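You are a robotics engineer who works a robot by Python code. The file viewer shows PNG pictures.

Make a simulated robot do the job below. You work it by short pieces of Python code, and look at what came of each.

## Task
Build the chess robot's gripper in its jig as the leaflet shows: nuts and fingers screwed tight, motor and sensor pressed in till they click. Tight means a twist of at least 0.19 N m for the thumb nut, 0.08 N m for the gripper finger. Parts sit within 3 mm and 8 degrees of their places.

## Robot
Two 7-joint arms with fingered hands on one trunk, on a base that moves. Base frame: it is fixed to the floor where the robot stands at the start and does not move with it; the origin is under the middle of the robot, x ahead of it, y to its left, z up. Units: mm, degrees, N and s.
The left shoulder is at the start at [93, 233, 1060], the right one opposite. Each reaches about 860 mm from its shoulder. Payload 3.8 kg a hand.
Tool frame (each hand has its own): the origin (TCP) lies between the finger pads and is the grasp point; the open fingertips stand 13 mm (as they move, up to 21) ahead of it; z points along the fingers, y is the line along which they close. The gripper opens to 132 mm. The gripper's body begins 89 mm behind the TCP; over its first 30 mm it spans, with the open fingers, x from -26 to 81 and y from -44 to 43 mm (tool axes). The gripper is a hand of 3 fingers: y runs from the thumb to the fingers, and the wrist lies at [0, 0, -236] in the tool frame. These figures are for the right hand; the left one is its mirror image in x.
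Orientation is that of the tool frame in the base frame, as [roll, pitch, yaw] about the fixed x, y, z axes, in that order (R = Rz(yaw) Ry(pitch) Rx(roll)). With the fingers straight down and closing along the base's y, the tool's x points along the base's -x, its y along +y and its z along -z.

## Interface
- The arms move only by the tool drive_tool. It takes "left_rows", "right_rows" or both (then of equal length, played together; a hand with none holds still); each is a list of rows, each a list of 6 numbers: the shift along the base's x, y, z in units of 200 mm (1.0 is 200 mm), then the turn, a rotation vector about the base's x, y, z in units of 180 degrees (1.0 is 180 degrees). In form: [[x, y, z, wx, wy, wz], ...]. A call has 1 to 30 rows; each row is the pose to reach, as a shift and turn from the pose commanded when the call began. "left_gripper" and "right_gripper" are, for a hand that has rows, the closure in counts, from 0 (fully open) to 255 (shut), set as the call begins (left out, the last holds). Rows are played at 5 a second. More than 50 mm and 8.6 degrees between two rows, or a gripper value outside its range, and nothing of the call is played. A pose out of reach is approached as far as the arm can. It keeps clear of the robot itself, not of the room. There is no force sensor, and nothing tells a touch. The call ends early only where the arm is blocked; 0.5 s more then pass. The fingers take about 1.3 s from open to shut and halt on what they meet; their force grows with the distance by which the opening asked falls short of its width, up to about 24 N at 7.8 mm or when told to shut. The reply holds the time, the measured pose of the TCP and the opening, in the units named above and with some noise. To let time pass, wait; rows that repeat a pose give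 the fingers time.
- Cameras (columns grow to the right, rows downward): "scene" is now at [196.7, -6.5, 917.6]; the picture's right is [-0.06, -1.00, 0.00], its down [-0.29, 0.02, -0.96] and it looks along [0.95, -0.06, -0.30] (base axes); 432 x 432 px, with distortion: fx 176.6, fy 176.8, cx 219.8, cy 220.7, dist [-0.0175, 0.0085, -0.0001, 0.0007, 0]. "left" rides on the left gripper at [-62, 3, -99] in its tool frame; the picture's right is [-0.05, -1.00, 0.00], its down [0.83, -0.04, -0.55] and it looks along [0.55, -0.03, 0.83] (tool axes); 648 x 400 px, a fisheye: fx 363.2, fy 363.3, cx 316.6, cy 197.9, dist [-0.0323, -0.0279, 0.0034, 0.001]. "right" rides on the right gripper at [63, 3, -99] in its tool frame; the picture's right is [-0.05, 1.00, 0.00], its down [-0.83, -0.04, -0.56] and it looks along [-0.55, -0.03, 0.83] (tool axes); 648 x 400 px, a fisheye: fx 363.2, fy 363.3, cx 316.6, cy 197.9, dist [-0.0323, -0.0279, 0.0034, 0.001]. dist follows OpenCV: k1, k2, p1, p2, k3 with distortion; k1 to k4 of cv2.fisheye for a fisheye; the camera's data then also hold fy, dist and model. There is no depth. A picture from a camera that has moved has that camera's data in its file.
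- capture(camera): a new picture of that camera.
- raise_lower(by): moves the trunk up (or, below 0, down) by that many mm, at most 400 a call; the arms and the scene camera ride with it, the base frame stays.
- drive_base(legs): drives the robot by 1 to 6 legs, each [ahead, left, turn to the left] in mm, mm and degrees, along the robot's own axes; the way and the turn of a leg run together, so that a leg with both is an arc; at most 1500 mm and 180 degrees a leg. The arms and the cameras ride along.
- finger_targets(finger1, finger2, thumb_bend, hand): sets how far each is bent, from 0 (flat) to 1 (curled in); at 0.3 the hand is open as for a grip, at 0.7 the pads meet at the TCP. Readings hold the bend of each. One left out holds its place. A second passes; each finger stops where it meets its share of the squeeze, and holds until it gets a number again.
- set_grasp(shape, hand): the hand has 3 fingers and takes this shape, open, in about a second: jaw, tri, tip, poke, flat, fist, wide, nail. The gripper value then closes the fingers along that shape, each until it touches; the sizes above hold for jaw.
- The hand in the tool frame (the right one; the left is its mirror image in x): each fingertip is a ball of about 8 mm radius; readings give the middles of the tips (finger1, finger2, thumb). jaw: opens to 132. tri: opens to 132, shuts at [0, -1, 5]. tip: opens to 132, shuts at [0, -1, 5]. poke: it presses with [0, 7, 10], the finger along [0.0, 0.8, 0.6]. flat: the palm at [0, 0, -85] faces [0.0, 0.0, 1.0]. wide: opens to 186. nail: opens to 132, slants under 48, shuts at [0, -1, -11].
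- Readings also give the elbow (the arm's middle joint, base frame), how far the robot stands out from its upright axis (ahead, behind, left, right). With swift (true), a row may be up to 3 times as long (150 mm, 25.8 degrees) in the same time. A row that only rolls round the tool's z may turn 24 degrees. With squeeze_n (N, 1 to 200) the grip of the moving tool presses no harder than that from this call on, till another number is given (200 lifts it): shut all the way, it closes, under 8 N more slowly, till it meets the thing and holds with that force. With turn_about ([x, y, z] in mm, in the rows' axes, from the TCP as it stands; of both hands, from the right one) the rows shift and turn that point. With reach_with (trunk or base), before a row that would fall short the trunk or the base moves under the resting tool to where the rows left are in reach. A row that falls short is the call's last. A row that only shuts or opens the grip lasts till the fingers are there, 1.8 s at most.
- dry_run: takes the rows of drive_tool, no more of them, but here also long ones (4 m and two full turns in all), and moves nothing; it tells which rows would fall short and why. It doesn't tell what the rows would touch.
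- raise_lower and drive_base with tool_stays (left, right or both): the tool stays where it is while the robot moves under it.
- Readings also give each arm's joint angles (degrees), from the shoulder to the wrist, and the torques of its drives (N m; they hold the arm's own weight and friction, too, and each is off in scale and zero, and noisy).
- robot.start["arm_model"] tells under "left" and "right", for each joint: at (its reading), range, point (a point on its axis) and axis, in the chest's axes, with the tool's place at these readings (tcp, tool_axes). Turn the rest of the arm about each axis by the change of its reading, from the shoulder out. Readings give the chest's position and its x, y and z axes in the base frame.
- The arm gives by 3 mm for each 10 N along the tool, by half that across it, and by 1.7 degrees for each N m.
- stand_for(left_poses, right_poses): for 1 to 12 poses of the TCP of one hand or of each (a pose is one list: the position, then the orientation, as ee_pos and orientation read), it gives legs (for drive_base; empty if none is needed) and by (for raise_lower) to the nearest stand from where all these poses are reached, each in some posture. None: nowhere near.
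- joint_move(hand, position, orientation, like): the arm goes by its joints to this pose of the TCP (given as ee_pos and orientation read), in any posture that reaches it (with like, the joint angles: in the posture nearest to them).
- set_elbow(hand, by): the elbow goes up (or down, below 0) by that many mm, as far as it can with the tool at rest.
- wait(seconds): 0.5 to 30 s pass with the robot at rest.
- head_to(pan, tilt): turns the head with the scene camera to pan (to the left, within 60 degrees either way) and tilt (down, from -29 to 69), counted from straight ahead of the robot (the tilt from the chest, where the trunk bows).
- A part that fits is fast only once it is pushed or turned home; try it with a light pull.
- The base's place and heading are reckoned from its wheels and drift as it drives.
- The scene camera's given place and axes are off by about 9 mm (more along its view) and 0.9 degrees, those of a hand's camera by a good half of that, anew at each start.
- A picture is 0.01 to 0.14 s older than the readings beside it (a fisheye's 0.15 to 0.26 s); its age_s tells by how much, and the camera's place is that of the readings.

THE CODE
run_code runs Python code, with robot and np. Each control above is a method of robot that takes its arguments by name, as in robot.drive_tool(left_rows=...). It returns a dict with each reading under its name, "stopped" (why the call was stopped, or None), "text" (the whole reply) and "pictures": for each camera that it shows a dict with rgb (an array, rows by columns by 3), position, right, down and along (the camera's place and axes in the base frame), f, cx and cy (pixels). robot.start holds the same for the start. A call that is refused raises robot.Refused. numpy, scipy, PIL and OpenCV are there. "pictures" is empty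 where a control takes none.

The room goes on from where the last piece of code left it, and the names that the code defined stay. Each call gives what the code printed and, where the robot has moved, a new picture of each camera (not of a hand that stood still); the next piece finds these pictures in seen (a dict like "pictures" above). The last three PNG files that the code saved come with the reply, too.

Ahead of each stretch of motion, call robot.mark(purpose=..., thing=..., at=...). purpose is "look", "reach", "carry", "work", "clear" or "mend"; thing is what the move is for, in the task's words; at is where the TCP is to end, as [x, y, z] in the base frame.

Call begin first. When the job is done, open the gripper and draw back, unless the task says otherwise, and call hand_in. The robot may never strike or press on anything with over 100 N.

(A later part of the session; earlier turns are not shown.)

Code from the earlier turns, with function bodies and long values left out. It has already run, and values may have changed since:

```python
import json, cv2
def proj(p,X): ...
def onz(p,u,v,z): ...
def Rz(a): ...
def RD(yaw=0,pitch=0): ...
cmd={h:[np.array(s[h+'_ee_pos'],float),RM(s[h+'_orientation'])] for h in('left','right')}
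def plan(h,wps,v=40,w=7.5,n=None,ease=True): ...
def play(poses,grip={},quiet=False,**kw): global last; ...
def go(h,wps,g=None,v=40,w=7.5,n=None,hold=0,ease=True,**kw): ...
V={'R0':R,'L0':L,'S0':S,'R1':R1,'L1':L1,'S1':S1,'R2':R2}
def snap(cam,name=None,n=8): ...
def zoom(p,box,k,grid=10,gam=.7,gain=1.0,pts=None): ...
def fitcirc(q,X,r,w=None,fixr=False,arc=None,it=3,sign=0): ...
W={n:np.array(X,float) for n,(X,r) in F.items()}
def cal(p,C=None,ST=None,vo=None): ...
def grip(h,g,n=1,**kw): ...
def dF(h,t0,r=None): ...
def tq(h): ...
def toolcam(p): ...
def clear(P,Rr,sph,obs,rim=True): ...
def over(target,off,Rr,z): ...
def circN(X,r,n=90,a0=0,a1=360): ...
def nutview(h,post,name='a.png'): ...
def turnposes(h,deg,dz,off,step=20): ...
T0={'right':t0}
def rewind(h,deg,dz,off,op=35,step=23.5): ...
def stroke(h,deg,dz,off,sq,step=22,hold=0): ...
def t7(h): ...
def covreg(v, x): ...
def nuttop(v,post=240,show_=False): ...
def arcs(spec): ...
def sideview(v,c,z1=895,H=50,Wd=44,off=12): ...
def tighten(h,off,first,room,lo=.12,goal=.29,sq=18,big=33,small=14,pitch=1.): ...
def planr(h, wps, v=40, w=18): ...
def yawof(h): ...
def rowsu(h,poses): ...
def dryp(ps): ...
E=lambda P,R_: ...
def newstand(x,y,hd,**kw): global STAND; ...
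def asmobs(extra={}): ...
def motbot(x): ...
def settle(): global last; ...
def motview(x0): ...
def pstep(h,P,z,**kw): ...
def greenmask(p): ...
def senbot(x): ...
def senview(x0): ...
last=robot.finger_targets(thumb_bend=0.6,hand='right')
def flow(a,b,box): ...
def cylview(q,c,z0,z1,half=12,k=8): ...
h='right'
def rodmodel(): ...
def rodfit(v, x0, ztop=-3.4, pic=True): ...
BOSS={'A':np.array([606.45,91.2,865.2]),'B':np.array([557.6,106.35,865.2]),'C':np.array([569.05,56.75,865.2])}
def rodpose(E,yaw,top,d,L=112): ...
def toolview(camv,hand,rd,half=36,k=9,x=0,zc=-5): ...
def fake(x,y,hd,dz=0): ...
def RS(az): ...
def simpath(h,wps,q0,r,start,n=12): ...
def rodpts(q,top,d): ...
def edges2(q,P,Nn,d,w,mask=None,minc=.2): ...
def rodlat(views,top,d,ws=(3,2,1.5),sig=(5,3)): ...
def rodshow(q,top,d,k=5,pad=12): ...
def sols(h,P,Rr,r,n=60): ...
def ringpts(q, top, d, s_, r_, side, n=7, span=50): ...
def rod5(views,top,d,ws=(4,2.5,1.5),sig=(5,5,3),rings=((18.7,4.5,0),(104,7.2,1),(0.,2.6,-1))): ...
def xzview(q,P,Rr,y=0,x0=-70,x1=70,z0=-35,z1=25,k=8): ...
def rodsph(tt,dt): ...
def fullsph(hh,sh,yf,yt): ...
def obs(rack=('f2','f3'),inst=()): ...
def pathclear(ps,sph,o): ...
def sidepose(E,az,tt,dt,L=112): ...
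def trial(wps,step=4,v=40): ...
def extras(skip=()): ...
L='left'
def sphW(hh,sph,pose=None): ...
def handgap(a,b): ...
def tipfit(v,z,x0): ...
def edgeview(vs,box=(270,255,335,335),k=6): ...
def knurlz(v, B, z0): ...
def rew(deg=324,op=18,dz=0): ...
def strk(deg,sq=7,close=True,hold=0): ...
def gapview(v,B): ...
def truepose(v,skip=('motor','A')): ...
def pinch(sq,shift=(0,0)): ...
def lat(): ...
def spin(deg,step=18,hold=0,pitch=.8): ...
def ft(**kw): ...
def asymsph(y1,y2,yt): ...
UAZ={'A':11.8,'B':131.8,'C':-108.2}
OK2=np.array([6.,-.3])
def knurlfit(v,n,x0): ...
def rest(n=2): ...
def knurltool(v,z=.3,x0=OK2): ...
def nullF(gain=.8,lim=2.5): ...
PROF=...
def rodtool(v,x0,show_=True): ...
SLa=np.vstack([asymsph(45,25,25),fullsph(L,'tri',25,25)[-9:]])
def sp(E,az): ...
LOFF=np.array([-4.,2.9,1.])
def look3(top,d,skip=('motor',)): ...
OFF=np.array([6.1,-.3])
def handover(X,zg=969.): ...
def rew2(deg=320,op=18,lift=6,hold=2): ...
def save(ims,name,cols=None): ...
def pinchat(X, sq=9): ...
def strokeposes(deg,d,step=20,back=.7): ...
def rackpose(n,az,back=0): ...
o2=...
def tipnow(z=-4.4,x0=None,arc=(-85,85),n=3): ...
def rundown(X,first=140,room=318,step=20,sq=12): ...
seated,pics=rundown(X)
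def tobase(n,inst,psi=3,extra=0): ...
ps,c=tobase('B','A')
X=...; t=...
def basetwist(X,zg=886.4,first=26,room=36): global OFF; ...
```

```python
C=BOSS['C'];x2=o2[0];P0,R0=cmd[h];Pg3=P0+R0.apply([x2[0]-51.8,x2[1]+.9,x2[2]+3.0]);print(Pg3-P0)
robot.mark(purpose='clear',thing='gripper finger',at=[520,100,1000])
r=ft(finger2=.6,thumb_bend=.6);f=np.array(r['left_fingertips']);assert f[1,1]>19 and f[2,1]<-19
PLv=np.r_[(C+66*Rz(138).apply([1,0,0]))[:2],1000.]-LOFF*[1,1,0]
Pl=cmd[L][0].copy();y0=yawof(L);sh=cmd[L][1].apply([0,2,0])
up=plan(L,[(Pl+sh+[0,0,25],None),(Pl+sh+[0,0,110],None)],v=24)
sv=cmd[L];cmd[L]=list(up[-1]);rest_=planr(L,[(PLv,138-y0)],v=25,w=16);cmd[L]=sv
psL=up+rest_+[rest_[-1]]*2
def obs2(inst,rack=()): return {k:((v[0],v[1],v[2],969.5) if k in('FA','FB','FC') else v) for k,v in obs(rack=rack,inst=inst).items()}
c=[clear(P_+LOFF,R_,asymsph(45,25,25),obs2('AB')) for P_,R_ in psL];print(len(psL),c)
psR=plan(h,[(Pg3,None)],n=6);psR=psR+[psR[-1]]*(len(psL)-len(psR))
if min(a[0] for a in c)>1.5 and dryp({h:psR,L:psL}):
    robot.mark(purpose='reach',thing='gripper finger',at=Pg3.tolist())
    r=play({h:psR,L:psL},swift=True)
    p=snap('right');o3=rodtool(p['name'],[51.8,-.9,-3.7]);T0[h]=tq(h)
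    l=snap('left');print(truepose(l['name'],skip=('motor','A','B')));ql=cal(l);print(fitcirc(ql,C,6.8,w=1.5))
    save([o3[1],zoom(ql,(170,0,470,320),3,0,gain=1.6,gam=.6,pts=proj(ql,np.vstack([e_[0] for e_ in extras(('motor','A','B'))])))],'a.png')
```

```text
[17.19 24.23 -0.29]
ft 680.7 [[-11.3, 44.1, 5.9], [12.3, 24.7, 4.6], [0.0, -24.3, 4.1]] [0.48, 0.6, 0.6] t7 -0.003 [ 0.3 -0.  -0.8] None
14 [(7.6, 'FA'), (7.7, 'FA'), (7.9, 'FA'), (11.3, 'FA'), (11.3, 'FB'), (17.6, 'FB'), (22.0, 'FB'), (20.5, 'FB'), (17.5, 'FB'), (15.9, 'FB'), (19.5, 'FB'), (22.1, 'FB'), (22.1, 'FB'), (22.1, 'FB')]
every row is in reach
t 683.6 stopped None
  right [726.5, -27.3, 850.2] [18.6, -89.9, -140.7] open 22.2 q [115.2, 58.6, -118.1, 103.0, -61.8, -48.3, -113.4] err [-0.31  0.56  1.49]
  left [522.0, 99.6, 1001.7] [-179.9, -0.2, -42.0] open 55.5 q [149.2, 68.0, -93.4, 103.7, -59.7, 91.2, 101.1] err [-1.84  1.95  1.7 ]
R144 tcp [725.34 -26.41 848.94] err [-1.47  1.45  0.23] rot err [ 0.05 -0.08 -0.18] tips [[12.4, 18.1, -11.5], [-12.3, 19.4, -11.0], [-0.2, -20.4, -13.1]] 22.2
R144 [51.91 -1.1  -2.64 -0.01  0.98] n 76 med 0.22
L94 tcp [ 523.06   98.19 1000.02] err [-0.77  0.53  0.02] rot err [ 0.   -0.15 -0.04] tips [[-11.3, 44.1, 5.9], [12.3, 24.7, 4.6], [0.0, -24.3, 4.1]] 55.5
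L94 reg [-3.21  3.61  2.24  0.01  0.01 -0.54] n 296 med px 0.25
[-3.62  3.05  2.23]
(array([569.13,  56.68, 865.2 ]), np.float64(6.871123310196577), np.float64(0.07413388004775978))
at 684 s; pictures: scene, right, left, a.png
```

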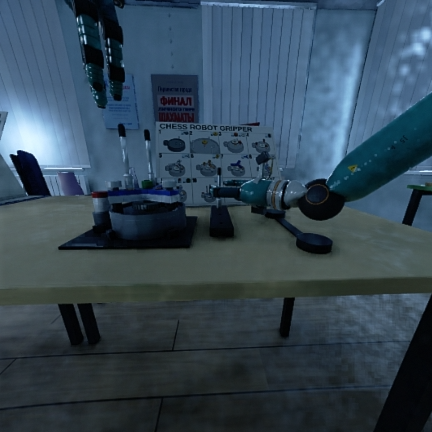

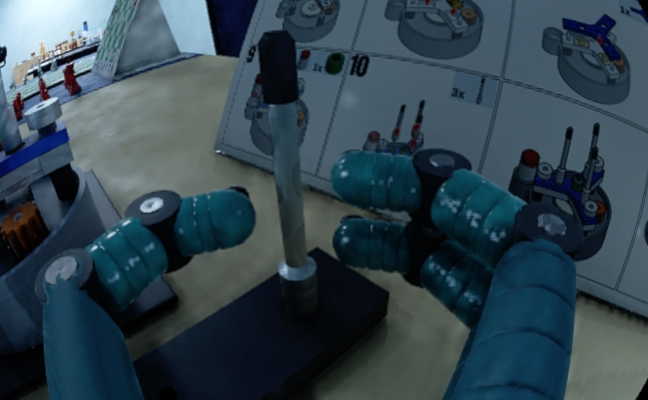

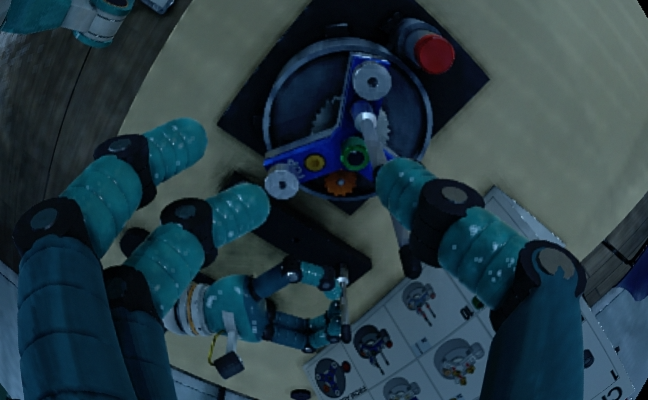

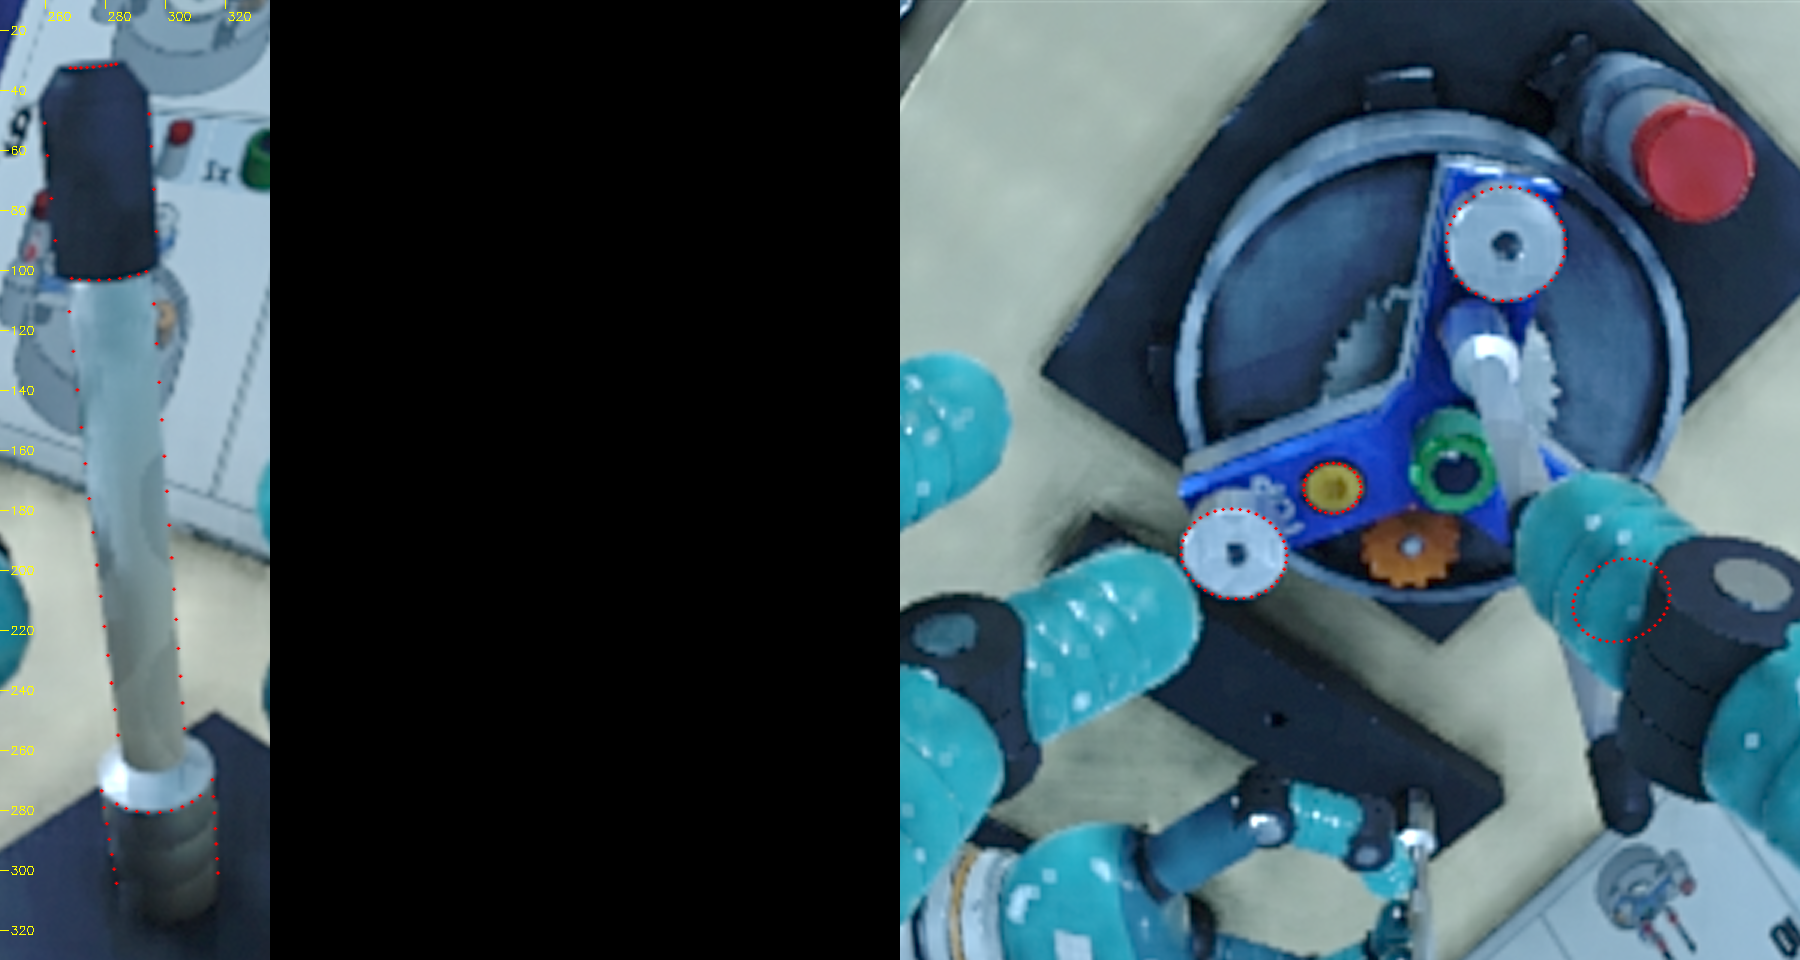

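```python
BOSS['C']=np.array([569.05,56.6,865.2]);C=BOSS['C']
P0,R0=cmd[h];P=P0+R0.apply([0,0,1.0])
r=play({h:[(P,R0)]},quiet=True);r=grip(h,255,1,squeeze_n=8,quiet=True);print(r['right_fingertips'],r['right_bend']);T0[h]=tq(h)
robot.mark(purpose='carry',thing='gripper finger',at=(P+[0,0,24]).tolist())
r=play({h:[(P+[0,0,z],R0) for z in(2,6,12,19,24,24)]},quiet=True);print(r['right_fingertips'],dF(h,T0[h]))
p=snap('right');o3=rodtool(p['name'],[51.9,-1,-3.2]);tt=o3[0][:3].copy();dt=np.array([-1,o3[0][3],0.]);dt/=np.linalg.norm(dt)
save([o3[1]],'a.png')
AZ=68;ROFF=np.array([-3.5,2.9,.8])
wps=[sp([715,-26,878],59),sp([675,-14,893],62),sp([600,22,895],66),sp([C[0]+.5,C[1]-1,890],AZ),sp([C[0],C[1],869.7],AZ)]
ps=plan(h,wps,v=24);ps+=[ps[-1]]*2
sph=np.vstack([fullsph(h,'nail',8,11),rodsph(tt,dt)])
print(len(ps),[clear(P_+ROFF,R_,sph,obs2('AB')) for P_,R_ in ps]);print([handgap(sphW(L,SLa),sphW(h,sph,b)) for b in ps][-5:]);okC=dryp({h:ps})
```

```text
[[11.8, 8.5, -10.9], [-12.4, 7.6, -11.2], [-0.1, -11.0, -12.4]] [0.75, 0.75, 0.88]
[[11.8, 5.9, -11.0], [-11.3, 6.8, -12.2], [-0.1, -11.0, -12.4]] 0.25682679865658276
R145 tcp [726.24 -26.88 873.88] err [-1.1   0.13  1.17] rot err [ 0.07 -0.09 -0.17] tips [[11.8, 5.9, -11.0], [-11.3, 6.8, -12.2], [-0.1, -11.0, -12.4]] 1.8
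R145 [52.19 -1.4  -2.8   0.01  1.02] n 61 med 0.26
15 [(78.3, 'rim'), (93.1, 'nutC'), (98.8, 'nutC'), (101.4, 'nutC'), (91.7, 'nutC'), (81.1, 'nutC'), (73.2, 'nutC'), (55.5, 'nutC'), (35.1, 'nutC'), (18.1, 'nutC'), (14.1, 'nutC'), (9.6, 'nutC'), (3.5, 'bossC'), (3.5, 'bossC'), (3.5, 'bossC')]
[32.3, 40.8, 48.8, 48.8, 48.8]
every row is in reach
at 687 s; pictures: scene, right, a.png
```

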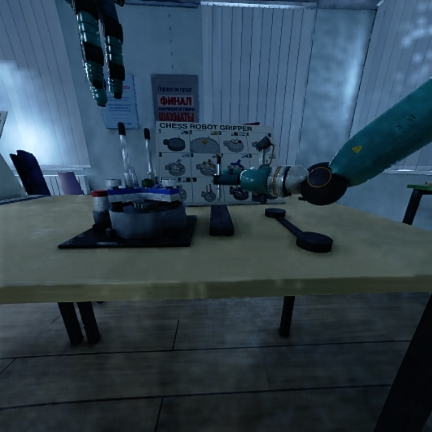

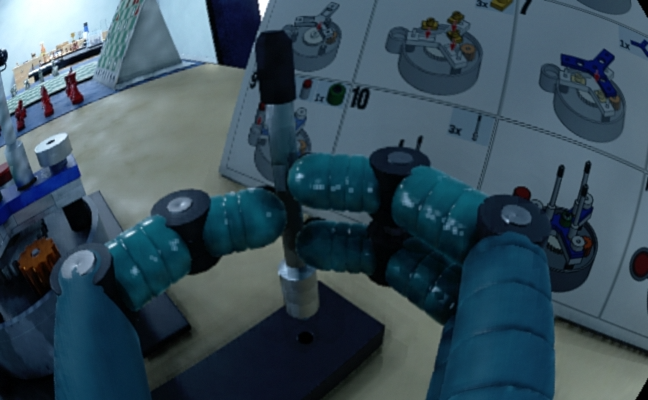

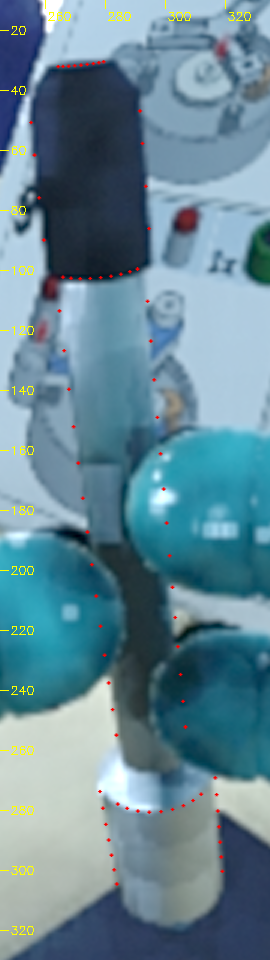

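```python
import inspect
print(len(ps));
for P,R_ in ps: print(np.round(P,1),np.round(R_.as_euler('xyz',degrees=True),1))
print(tt,dt,C,ROFF,LOFF,UAZ,BOSS)
print(cmd['right'][0],cmd['left'][0],last['left_joint angles'],last['right_joint angles'])
```

```text
15
[727.3 -27.  882.2] [-90.4 -90.  -31.4]
[726.  -27.  907.7] [-90.3 -89.8 -31.3]
[723.2 -27.  928.3] [-90.1 -89.7 -31.1]
[717.1 -26.3 941.1] [-90.  -89.6 -30.4]
[695.  -19.7 949.8] [-90.  -89.6 -28.9]
[672.6 -11.9 952.4] [-90.  -89.6 -27.6]
[651.3  -3.5 953.2] [-90.  -89.6 -26.5]
[630.4   6.2 953.8] [-90.  -89.6 -25.4]
[611.1  17.4 954. ] [-90.  -89.6 -24.3]
[592.5  33.7 953.4] [-90.  -89.6 -23.3]
[576.8  52.5 950.6] [-90.  -89.6 -22.3]
[574.6  55.8 937.8] [-90.  -89.6 -22. ]
[574.6  55.9 928.7] [-90.  -89.6 -22. ]
[574.6  55.9 928.7] [-90.  -89.6 -22. ]
[574.6  55.9 928.7] [-90.  -89.6 -22. ]
[52.19 -1.4  -2.8 ] [-1.    0.01  0.  ] [569.05  56.6  865.2 ] [-3.5  2.9  0.8] [-4.   2.9  1. ] {'A': 11.8, 'B': 131.8, 'C': -108.2} {'A': array([606.45,  91.2 , 865.2 ]), 'B': array([558.34, 105.62, 865.2 ]), 'C': array([569.05,  56.6 , 865.2 ])}
[727.34 -27.01 872.71] [ 523.84   97.65 1000.  ] [149.5, 68.0, -93.2, 103.5, -59.6, 91.5, 100.9] [119.2, 60.5, -118.9, 105.6, -59.4, -46.9, -114.0]
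at 687 s; pictures: none, as the robot has not moved
```

```python
robot.mark(purpose='carry',thing='gripper finger',at=ps[-1][0].tolist())
r=play({h:ps})
t2,d2,qr,ql,qs=look3(np.array([C[0],C[1],981.7]),np.array([0,0,-1.]),('motor','A','B','C'))
save([cylview(q,C,855,900,half=16,k=16) for q in (qr,ql)],'a.png')
save([rodshow(qr,t2,d2,k=3),rodshow(ql,t2,d2,k=3),rodshow(qs,t2,d2,k=10)],'b.png')
```

```text
t 690.6 stopped None
  right [573.6, 56.0, 928.5] [-64.2, -89.6, -48.1] open 0.0 q [128.9, 53.1, -118.3, 126.7, -42.0, -55.4, -131.8] err [-0.95  0.09 -0.21]
R146 tcp [572.36  57.   929.92] err [-2.19  1.09  1.21] rot err [ 0.06 -0.25 -0.22] tips [[13.3, 2.2, -12.0], [-11.1, 2.9, -11.6], [-0.1, -4.9, -13.1]] 0.0
L95 tcp [ 523.76   98.91 1001.05] err [-0.08  1.26  1.05] rot err [-0.07  0.19  0.37] tips [[-11.3, 44.1, 5.9], [12.3, 24.7, 4.6], [0.0, -24.3, 4.1]] 55.5
S72
R146 reg [-4.37 -2.5  -0.6   0.34 -1.6  -0.05] n 107 med px 0.24
L95 reg [ 0.8   0.73  0.29 -0.06  0.11 -0.4 ] n 260 med px 0.24
S72 reg [-2.83  1.21 -0.01 -0.03 -0.05  0.01] n 130 med px 0.25
n [16, 46, 54] med 0.37
top [569.56  55.79 981.29] tilt% [-0.63  1.7 ] end [568.85  57.69 869.31]
at 693 s; pictures: scene, right, a.png, b.png
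```

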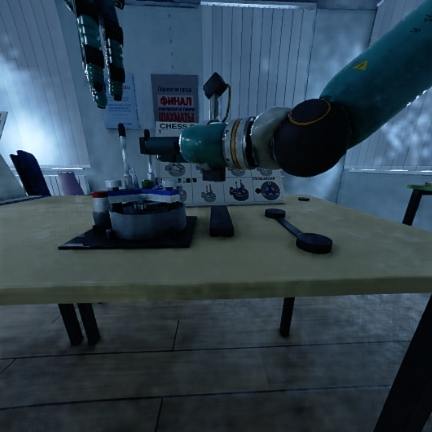

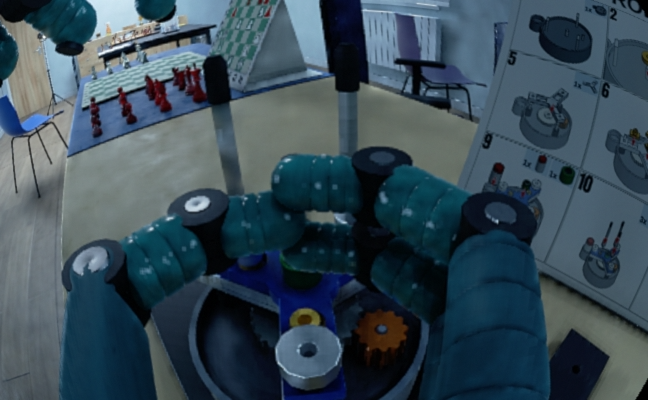

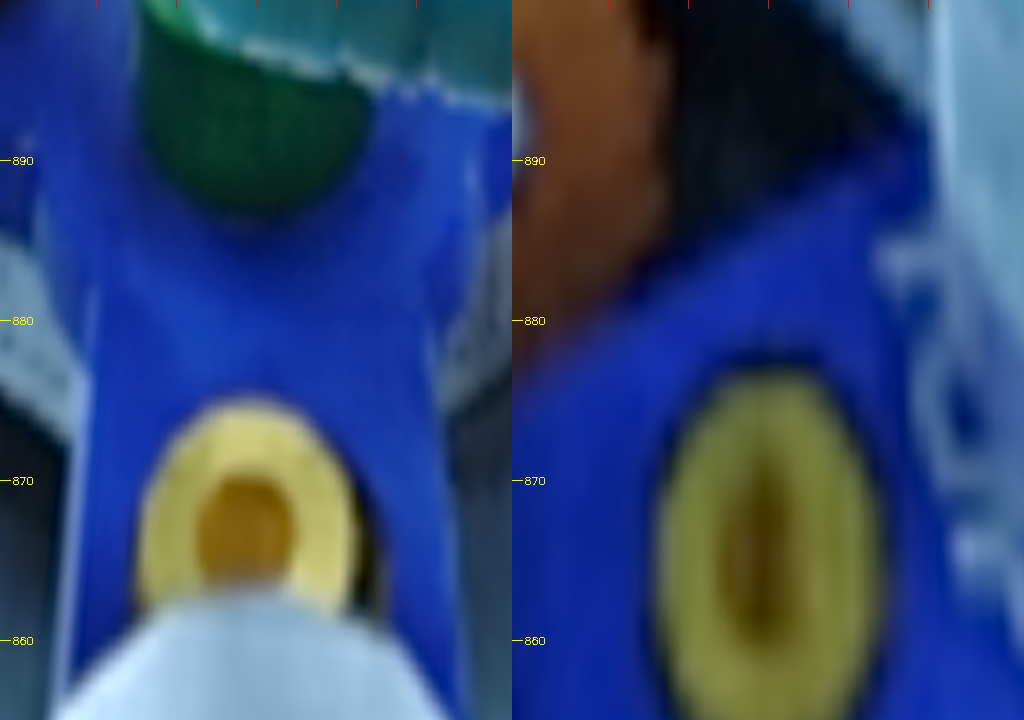

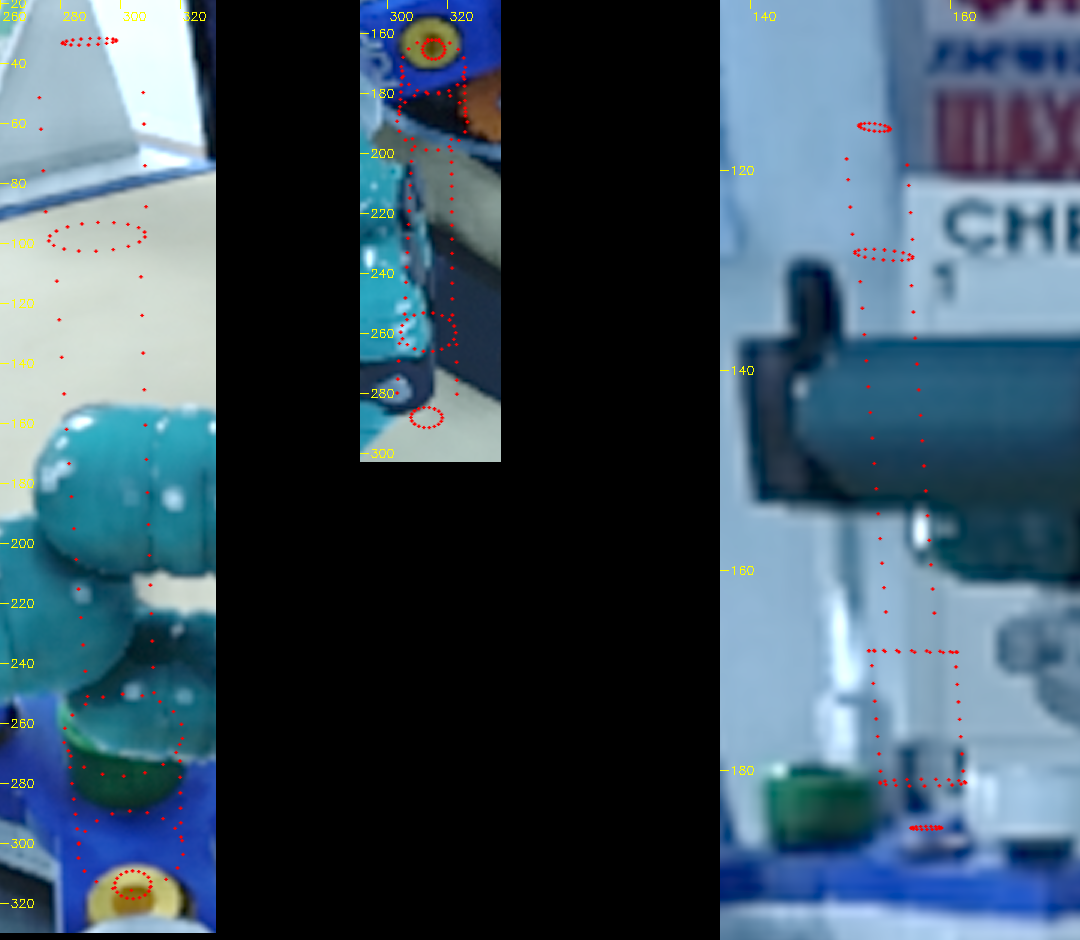

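```python
s=snap('scene',n=4)
from PIL import Image
def big(p,k=2,gain=1.8,gam=.65):
    im=(255*np.clip(gain*p['rgb']/255.,0,1)**gam).astype(np.uint8);return cv2.resize(im,None,fx=k,fy=k,interpolation=cv2.INTER_CUBIC)
Image.fromarray(big(s,2.5)).save('a.png')
Image.fromarray(big(V['L95'],1.8)).save('b.png')
Image.fromarray(big(V['R145'],1.8)).save('c.png')
print(V['R145']['rd']['right_fingertips'],V['R145']['rd']['right_opening'])
```

```text
S73
[[11.8, 5.9, -11.0], [-11.3, 6.8, -12.2], [-0.1, -11.0, -12.4]] 1.8
at 696 s; pictures: a.png, b.png, c.png
```

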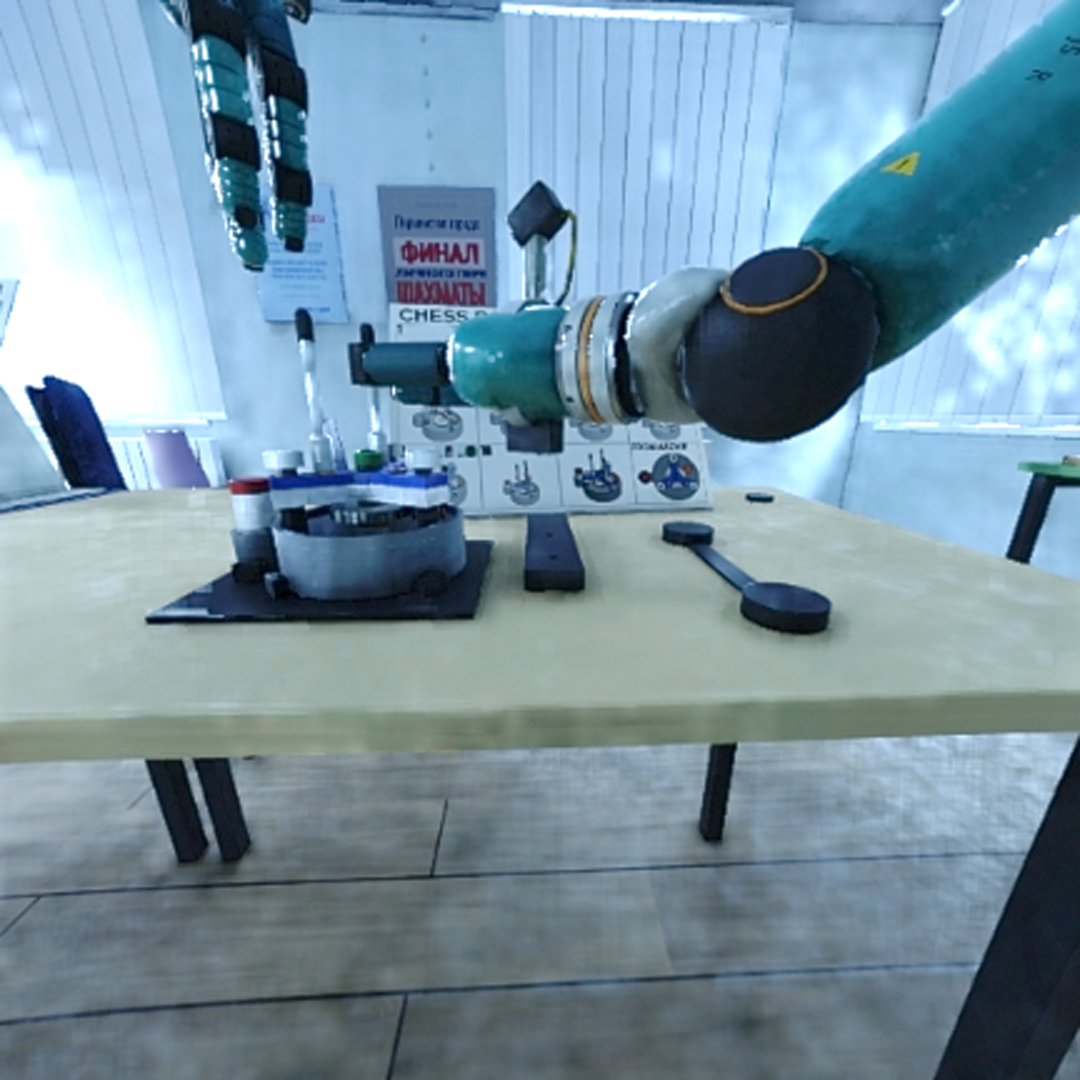

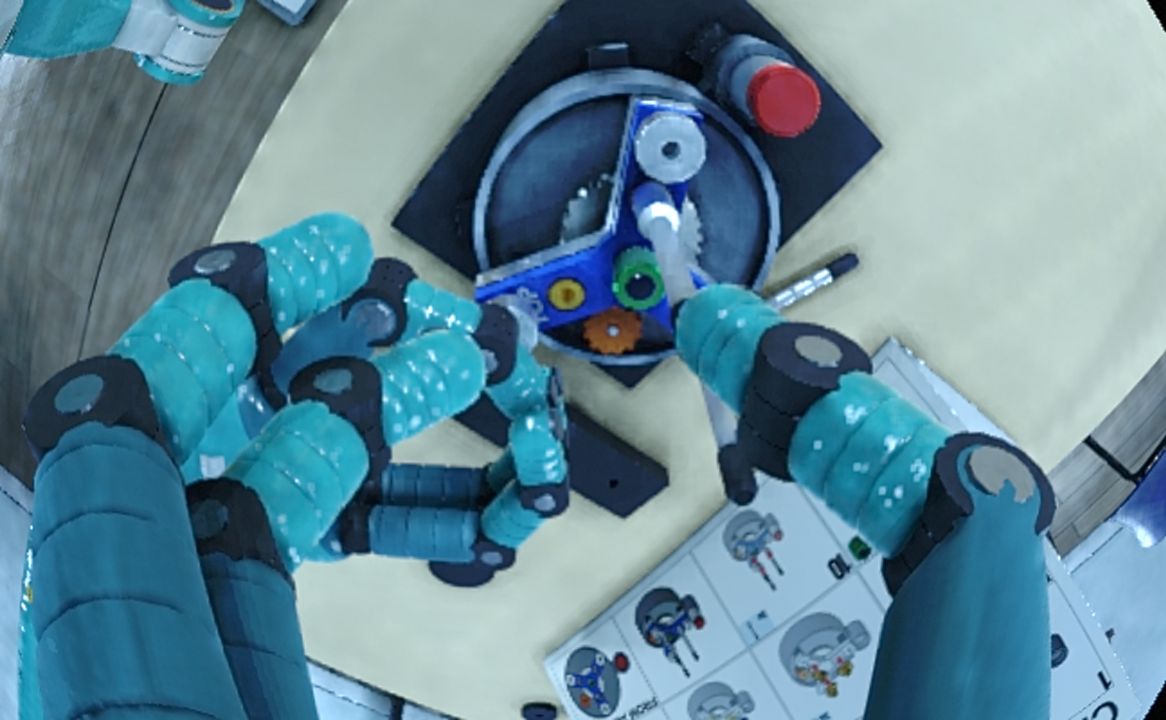

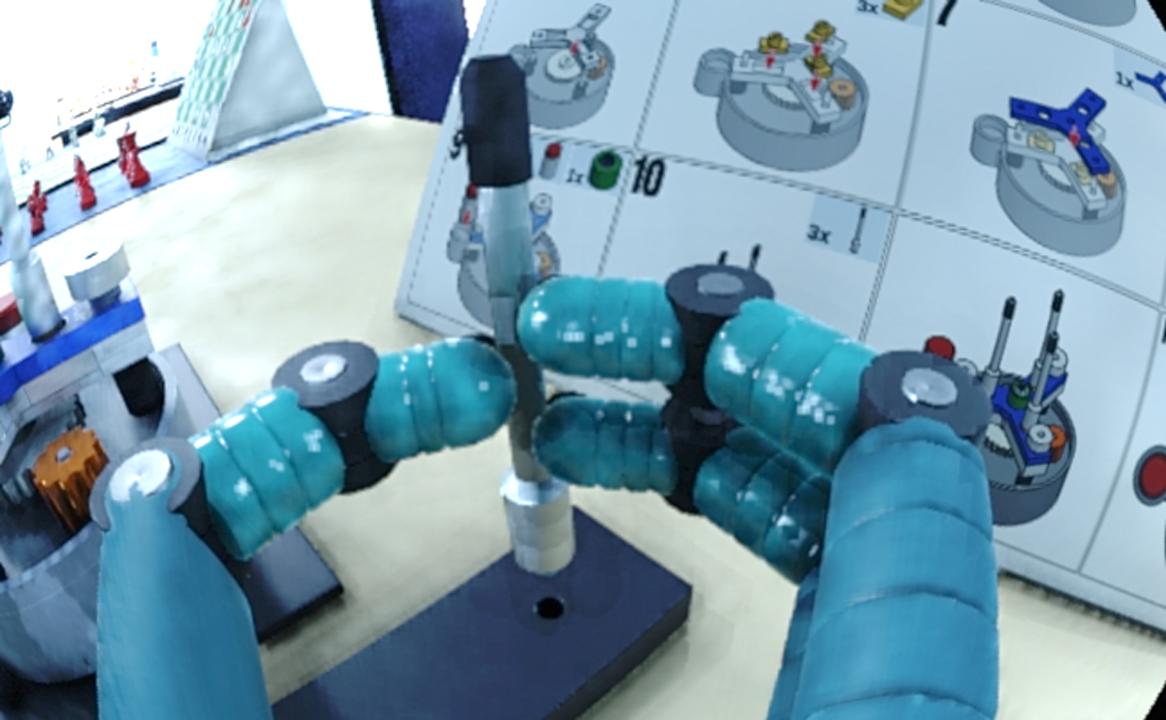

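```python
import types
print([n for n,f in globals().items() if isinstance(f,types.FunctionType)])
print({k:np.round(v,1) for k,v in W.items()})
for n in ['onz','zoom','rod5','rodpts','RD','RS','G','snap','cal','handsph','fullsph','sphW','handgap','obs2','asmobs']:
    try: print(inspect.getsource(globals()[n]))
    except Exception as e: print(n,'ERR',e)
print(PROF)
save([zoom(V['L95'],(400,120,500,200),10,10,gain=1.6,gam=.6)],'a.png')
```

```text
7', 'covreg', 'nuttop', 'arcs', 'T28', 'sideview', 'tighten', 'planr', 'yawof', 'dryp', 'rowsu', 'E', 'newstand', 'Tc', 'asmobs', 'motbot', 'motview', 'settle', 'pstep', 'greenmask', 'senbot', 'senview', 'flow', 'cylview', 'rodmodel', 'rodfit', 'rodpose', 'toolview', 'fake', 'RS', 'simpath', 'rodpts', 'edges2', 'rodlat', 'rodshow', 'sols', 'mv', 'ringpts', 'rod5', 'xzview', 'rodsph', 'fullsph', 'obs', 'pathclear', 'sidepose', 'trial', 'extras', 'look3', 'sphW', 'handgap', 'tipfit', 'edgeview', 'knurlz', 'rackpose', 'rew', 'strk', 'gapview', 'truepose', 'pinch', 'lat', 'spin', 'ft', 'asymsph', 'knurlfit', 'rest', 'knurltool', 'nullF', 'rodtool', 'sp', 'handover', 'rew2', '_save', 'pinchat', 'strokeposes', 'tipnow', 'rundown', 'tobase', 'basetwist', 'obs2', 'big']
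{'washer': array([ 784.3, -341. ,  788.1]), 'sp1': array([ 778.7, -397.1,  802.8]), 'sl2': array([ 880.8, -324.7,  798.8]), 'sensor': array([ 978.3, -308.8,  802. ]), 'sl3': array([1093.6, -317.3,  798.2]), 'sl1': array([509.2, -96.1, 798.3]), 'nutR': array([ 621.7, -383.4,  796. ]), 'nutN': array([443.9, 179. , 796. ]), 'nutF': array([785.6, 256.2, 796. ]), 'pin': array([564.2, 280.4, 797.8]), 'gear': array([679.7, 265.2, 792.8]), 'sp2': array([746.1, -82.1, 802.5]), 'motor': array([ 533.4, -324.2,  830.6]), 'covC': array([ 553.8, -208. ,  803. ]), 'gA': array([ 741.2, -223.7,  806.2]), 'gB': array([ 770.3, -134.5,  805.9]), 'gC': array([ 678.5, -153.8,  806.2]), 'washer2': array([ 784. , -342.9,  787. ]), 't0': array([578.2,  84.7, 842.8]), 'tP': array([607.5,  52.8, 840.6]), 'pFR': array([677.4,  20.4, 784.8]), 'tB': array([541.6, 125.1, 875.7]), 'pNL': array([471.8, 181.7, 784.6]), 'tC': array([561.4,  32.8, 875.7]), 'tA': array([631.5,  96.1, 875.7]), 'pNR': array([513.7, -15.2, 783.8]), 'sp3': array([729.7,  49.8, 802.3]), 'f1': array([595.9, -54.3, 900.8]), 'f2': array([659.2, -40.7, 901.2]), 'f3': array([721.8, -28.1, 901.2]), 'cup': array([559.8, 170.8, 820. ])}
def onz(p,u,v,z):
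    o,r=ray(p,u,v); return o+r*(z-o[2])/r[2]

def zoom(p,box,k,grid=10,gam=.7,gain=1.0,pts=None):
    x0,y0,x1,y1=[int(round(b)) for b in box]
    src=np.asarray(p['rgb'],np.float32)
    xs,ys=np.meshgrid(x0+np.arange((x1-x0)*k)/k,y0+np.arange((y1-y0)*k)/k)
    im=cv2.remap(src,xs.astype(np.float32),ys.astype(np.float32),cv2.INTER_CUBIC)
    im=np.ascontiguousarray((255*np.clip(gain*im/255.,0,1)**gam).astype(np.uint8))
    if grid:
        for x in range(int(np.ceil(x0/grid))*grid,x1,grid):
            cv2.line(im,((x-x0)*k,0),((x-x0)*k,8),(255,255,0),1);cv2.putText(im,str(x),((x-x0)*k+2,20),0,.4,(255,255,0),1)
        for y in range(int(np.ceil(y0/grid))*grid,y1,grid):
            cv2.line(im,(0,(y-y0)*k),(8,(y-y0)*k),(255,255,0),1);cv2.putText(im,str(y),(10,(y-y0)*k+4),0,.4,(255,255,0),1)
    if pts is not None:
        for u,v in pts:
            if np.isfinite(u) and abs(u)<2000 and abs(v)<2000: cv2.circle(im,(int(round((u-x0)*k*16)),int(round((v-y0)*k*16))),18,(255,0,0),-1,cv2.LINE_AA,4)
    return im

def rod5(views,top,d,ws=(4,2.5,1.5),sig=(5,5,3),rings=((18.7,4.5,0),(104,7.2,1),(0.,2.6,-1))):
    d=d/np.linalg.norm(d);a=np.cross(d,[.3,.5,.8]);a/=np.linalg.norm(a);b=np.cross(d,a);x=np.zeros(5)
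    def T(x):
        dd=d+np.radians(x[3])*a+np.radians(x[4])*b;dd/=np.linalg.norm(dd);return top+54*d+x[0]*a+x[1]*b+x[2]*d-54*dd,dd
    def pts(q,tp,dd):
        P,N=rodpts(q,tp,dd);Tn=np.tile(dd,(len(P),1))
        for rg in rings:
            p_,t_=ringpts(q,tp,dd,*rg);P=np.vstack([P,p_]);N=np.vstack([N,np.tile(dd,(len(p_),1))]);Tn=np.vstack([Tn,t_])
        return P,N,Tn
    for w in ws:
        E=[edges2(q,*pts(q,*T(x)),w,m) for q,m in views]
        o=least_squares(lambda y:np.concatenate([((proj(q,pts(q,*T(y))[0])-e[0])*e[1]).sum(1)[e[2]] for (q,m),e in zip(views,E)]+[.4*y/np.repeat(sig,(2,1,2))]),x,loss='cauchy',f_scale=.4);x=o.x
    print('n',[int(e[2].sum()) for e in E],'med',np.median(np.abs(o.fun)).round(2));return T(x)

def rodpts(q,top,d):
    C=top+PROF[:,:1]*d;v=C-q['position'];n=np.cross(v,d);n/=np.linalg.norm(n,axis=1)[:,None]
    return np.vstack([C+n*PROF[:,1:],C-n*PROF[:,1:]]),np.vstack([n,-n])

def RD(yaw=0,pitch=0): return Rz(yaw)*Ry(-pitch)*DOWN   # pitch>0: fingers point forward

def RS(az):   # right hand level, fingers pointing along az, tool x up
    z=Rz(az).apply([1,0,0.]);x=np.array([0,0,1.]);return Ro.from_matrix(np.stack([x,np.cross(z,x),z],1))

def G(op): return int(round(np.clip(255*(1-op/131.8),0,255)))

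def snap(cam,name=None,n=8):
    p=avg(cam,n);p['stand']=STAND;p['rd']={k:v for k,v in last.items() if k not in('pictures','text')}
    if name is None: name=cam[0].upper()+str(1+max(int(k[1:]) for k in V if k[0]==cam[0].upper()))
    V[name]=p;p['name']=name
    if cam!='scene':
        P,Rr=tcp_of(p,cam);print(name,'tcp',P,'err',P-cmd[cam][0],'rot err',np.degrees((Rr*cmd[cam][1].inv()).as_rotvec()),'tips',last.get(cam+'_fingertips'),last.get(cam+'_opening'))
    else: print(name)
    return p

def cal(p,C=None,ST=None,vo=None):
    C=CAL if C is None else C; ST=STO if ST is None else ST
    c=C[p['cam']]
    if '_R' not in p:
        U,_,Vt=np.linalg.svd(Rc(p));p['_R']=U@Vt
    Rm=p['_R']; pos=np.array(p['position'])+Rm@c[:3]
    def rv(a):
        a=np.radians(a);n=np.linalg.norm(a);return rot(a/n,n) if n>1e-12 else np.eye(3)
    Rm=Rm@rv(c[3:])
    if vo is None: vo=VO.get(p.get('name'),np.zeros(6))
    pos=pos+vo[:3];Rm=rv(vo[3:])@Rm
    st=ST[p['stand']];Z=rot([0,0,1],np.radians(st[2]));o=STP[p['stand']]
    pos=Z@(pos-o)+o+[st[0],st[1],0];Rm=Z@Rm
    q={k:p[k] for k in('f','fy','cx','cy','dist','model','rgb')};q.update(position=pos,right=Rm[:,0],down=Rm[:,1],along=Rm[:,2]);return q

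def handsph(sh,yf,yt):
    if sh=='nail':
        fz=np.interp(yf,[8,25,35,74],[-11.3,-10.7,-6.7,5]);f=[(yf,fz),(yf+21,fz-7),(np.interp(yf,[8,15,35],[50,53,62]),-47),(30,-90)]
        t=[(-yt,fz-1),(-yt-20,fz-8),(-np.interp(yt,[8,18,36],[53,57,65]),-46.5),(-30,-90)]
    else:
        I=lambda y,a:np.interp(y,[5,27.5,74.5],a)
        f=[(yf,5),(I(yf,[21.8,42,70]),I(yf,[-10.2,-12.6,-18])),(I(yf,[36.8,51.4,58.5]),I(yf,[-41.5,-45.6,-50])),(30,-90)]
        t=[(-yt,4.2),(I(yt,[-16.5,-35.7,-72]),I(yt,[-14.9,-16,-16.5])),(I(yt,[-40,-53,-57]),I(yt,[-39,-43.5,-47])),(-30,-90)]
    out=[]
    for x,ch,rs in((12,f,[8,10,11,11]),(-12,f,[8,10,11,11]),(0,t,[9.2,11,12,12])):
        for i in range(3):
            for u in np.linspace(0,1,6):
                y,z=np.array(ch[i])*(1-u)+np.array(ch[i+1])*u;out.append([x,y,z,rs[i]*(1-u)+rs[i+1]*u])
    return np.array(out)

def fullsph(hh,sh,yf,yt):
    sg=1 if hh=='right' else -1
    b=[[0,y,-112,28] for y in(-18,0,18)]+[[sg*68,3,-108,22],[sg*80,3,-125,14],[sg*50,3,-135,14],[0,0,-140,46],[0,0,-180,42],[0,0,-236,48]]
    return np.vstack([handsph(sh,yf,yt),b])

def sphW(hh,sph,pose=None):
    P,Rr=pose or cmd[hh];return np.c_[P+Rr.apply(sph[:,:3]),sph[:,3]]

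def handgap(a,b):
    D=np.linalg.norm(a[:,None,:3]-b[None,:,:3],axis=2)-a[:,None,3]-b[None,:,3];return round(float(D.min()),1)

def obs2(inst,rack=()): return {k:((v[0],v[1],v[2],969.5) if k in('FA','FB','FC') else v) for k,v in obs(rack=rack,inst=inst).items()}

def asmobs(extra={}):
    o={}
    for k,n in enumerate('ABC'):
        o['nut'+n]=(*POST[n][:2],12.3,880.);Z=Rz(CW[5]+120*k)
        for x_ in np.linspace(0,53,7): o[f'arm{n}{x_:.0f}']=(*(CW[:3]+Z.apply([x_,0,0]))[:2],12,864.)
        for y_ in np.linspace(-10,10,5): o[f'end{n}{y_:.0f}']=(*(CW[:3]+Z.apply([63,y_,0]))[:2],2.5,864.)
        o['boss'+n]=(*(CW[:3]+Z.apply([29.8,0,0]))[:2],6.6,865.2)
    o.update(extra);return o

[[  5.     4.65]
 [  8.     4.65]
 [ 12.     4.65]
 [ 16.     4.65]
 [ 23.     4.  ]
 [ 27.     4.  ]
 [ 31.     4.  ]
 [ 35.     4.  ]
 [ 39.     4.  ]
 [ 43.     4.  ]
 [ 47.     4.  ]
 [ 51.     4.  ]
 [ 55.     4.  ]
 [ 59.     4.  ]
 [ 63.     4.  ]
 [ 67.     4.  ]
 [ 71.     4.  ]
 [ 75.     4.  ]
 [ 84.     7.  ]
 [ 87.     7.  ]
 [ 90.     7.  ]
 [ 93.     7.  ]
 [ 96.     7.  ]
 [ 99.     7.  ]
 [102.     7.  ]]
at 696 s; pictures: a.png
```

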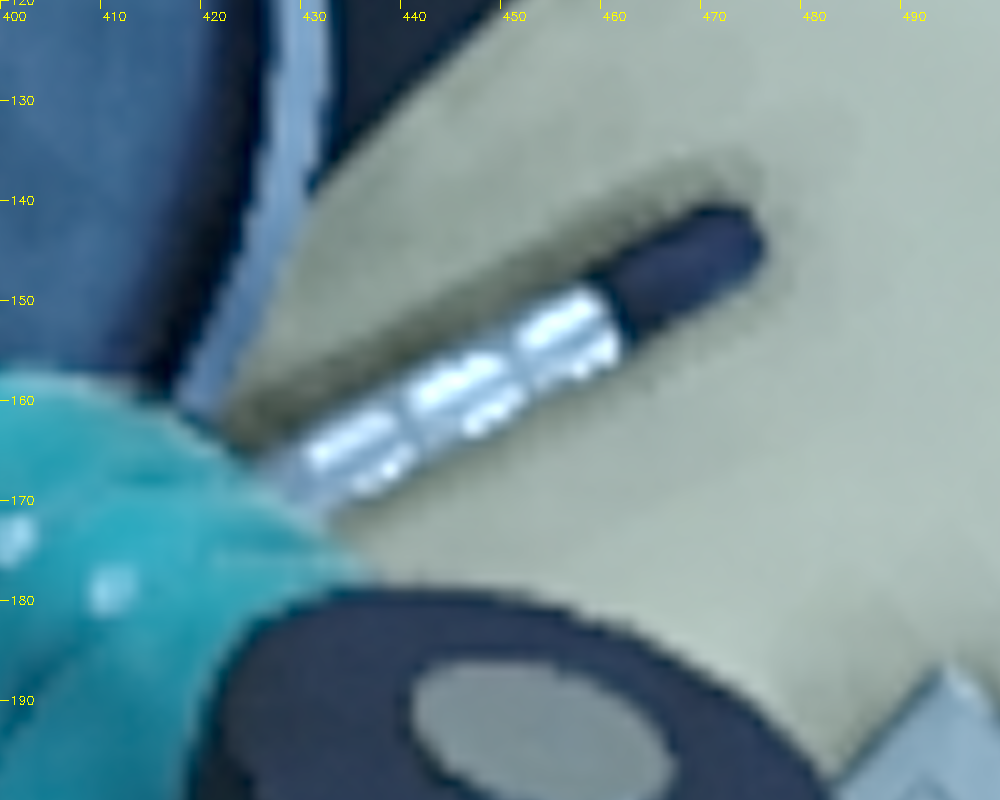

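```python
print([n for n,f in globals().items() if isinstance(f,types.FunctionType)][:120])
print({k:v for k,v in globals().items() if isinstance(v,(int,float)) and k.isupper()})
ql=cal(V['L95'])
for z in(783,785,787):
    a=onz(ql,476,142.5,z);b=onz(ql,461,151,z);c=onz(ql,429,168.5,z);print(z,a,b,c,np.degrees(np.arctan2(*(a-c)[1::-1])))
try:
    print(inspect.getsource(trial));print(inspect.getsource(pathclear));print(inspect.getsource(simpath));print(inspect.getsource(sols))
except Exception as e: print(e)
print({k:v for k,v in last.items() if k not in('pictures','text')})
```

```text
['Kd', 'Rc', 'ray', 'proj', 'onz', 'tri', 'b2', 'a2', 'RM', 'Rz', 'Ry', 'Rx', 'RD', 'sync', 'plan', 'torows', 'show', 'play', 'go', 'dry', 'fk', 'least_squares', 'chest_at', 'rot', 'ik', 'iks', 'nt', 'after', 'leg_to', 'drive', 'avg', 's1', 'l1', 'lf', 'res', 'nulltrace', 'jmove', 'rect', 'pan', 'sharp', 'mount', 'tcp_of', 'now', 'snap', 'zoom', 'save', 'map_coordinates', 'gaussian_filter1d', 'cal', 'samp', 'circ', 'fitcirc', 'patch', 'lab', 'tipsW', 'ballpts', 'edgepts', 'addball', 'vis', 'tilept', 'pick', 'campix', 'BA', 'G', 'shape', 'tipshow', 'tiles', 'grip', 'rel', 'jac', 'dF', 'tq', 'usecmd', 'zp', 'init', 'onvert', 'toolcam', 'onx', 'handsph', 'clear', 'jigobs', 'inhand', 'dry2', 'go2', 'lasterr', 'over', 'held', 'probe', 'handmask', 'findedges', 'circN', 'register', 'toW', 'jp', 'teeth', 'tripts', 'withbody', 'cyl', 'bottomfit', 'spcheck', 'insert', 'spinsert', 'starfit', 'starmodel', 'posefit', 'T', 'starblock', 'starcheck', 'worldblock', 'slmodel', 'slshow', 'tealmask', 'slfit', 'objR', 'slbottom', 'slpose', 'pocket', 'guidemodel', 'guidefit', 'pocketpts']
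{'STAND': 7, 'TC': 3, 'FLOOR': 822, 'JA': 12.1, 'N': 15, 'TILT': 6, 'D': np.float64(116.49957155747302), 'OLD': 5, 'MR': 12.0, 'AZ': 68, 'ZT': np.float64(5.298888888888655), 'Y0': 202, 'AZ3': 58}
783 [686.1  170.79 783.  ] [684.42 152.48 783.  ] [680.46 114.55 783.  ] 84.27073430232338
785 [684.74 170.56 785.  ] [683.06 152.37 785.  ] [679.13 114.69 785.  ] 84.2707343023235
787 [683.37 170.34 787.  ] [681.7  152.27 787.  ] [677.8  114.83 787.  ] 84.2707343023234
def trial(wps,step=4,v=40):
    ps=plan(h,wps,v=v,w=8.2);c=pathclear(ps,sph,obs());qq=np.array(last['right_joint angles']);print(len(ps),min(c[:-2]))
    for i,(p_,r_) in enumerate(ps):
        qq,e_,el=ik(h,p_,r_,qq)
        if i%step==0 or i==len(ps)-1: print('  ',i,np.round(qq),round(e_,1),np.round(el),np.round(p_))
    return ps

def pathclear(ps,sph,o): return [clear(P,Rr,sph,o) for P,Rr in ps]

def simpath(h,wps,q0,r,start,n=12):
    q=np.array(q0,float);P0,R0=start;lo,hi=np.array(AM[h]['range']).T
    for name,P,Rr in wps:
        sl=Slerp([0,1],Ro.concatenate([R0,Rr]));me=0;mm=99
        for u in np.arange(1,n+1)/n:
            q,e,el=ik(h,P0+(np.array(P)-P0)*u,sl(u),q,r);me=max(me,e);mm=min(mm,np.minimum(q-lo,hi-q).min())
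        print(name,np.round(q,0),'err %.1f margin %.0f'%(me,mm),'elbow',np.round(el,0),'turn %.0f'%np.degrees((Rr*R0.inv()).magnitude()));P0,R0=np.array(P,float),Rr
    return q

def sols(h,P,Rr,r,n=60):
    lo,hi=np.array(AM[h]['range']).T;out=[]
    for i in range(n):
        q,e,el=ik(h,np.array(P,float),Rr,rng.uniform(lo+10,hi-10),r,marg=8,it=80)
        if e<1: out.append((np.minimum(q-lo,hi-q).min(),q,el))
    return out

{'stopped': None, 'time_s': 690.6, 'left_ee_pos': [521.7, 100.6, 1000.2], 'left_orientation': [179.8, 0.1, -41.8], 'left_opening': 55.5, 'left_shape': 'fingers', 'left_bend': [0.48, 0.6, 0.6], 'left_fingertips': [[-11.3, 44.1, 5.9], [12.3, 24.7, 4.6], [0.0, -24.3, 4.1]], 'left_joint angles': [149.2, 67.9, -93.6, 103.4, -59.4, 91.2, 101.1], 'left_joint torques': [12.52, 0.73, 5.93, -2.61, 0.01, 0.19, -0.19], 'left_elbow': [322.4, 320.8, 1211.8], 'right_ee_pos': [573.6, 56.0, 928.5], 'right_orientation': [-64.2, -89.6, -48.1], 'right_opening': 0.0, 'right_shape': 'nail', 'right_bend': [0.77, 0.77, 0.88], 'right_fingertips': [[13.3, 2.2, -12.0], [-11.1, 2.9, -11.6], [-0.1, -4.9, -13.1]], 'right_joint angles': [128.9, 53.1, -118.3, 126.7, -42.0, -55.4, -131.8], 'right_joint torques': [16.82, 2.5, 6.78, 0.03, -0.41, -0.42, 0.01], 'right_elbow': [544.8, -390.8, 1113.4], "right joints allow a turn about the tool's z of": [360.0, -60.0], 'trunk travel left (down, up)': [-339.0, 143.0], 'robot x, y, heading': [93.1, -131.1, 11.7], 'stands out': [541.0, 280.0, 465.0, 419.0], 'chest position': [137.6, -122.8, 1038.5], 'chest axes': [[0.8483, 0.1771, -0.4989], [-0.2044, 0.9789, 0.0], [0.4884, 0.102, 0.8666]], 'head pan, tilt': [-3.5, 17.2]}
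at 696 s; pictures: none, as the robot has not moved
```

```python
import linecache
ks=list(linecache.cache.keys());print(len(ks),ks[:3],ks[-5:])
cells={k:''.join(linecache.cache[k][2]) for k in ks if len(linecache.cache[k])==4 and not k.endswith('.py')}
print(len(cells))
for k,s_ in cells.items():
    if "purpose='mend'" in s_: print(k,len(s_),[l[:140] for l in s_.split('\n') if "purpose='mend'" in l][:2])
```

```text
288 ['code0', 'code1', 'code2'] ['code280', 'code281', 'code282', 'code283', 'code284']
285
code28 463 ["robot.mark(purpose='mend',thing='brass washer',at=[784,-342,782])"]
code79 334 ["robot.mark(purpose='mend',thing='brass slider',at=[*cmd['right'][0][:2],872])"]
code182 543 ["robot.mark(purpose='mend',thing='sensor',at=[float(a) for a in Ps2])"]
code189 330 ["robot.mark(purpose='mend',thing='sensor',at=[float(P[0]),float(P[1]),908.])"]
code218 579 ["robot.mark(purpose='mend',thing='gripper finger',at=Ph.tolist())"]
code220 963 ["robot.mark(purpose='mend',thing='gripper finger',at=P.tolist())"]
code252 1191 ["robot.mark(purpose='mend',thing='gripper finger',at=over(A,OK2,RD(9),888).tolist())"]
code284 344 ['    if "purpose=\'mend\'" in s_: print(k,len(s_),[l[:140] for l in s_.split(\'\\n\') if "purpose=\'mend\'" in l][:2])']
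at 696 s; pictures: none, as the robot has not moved
```

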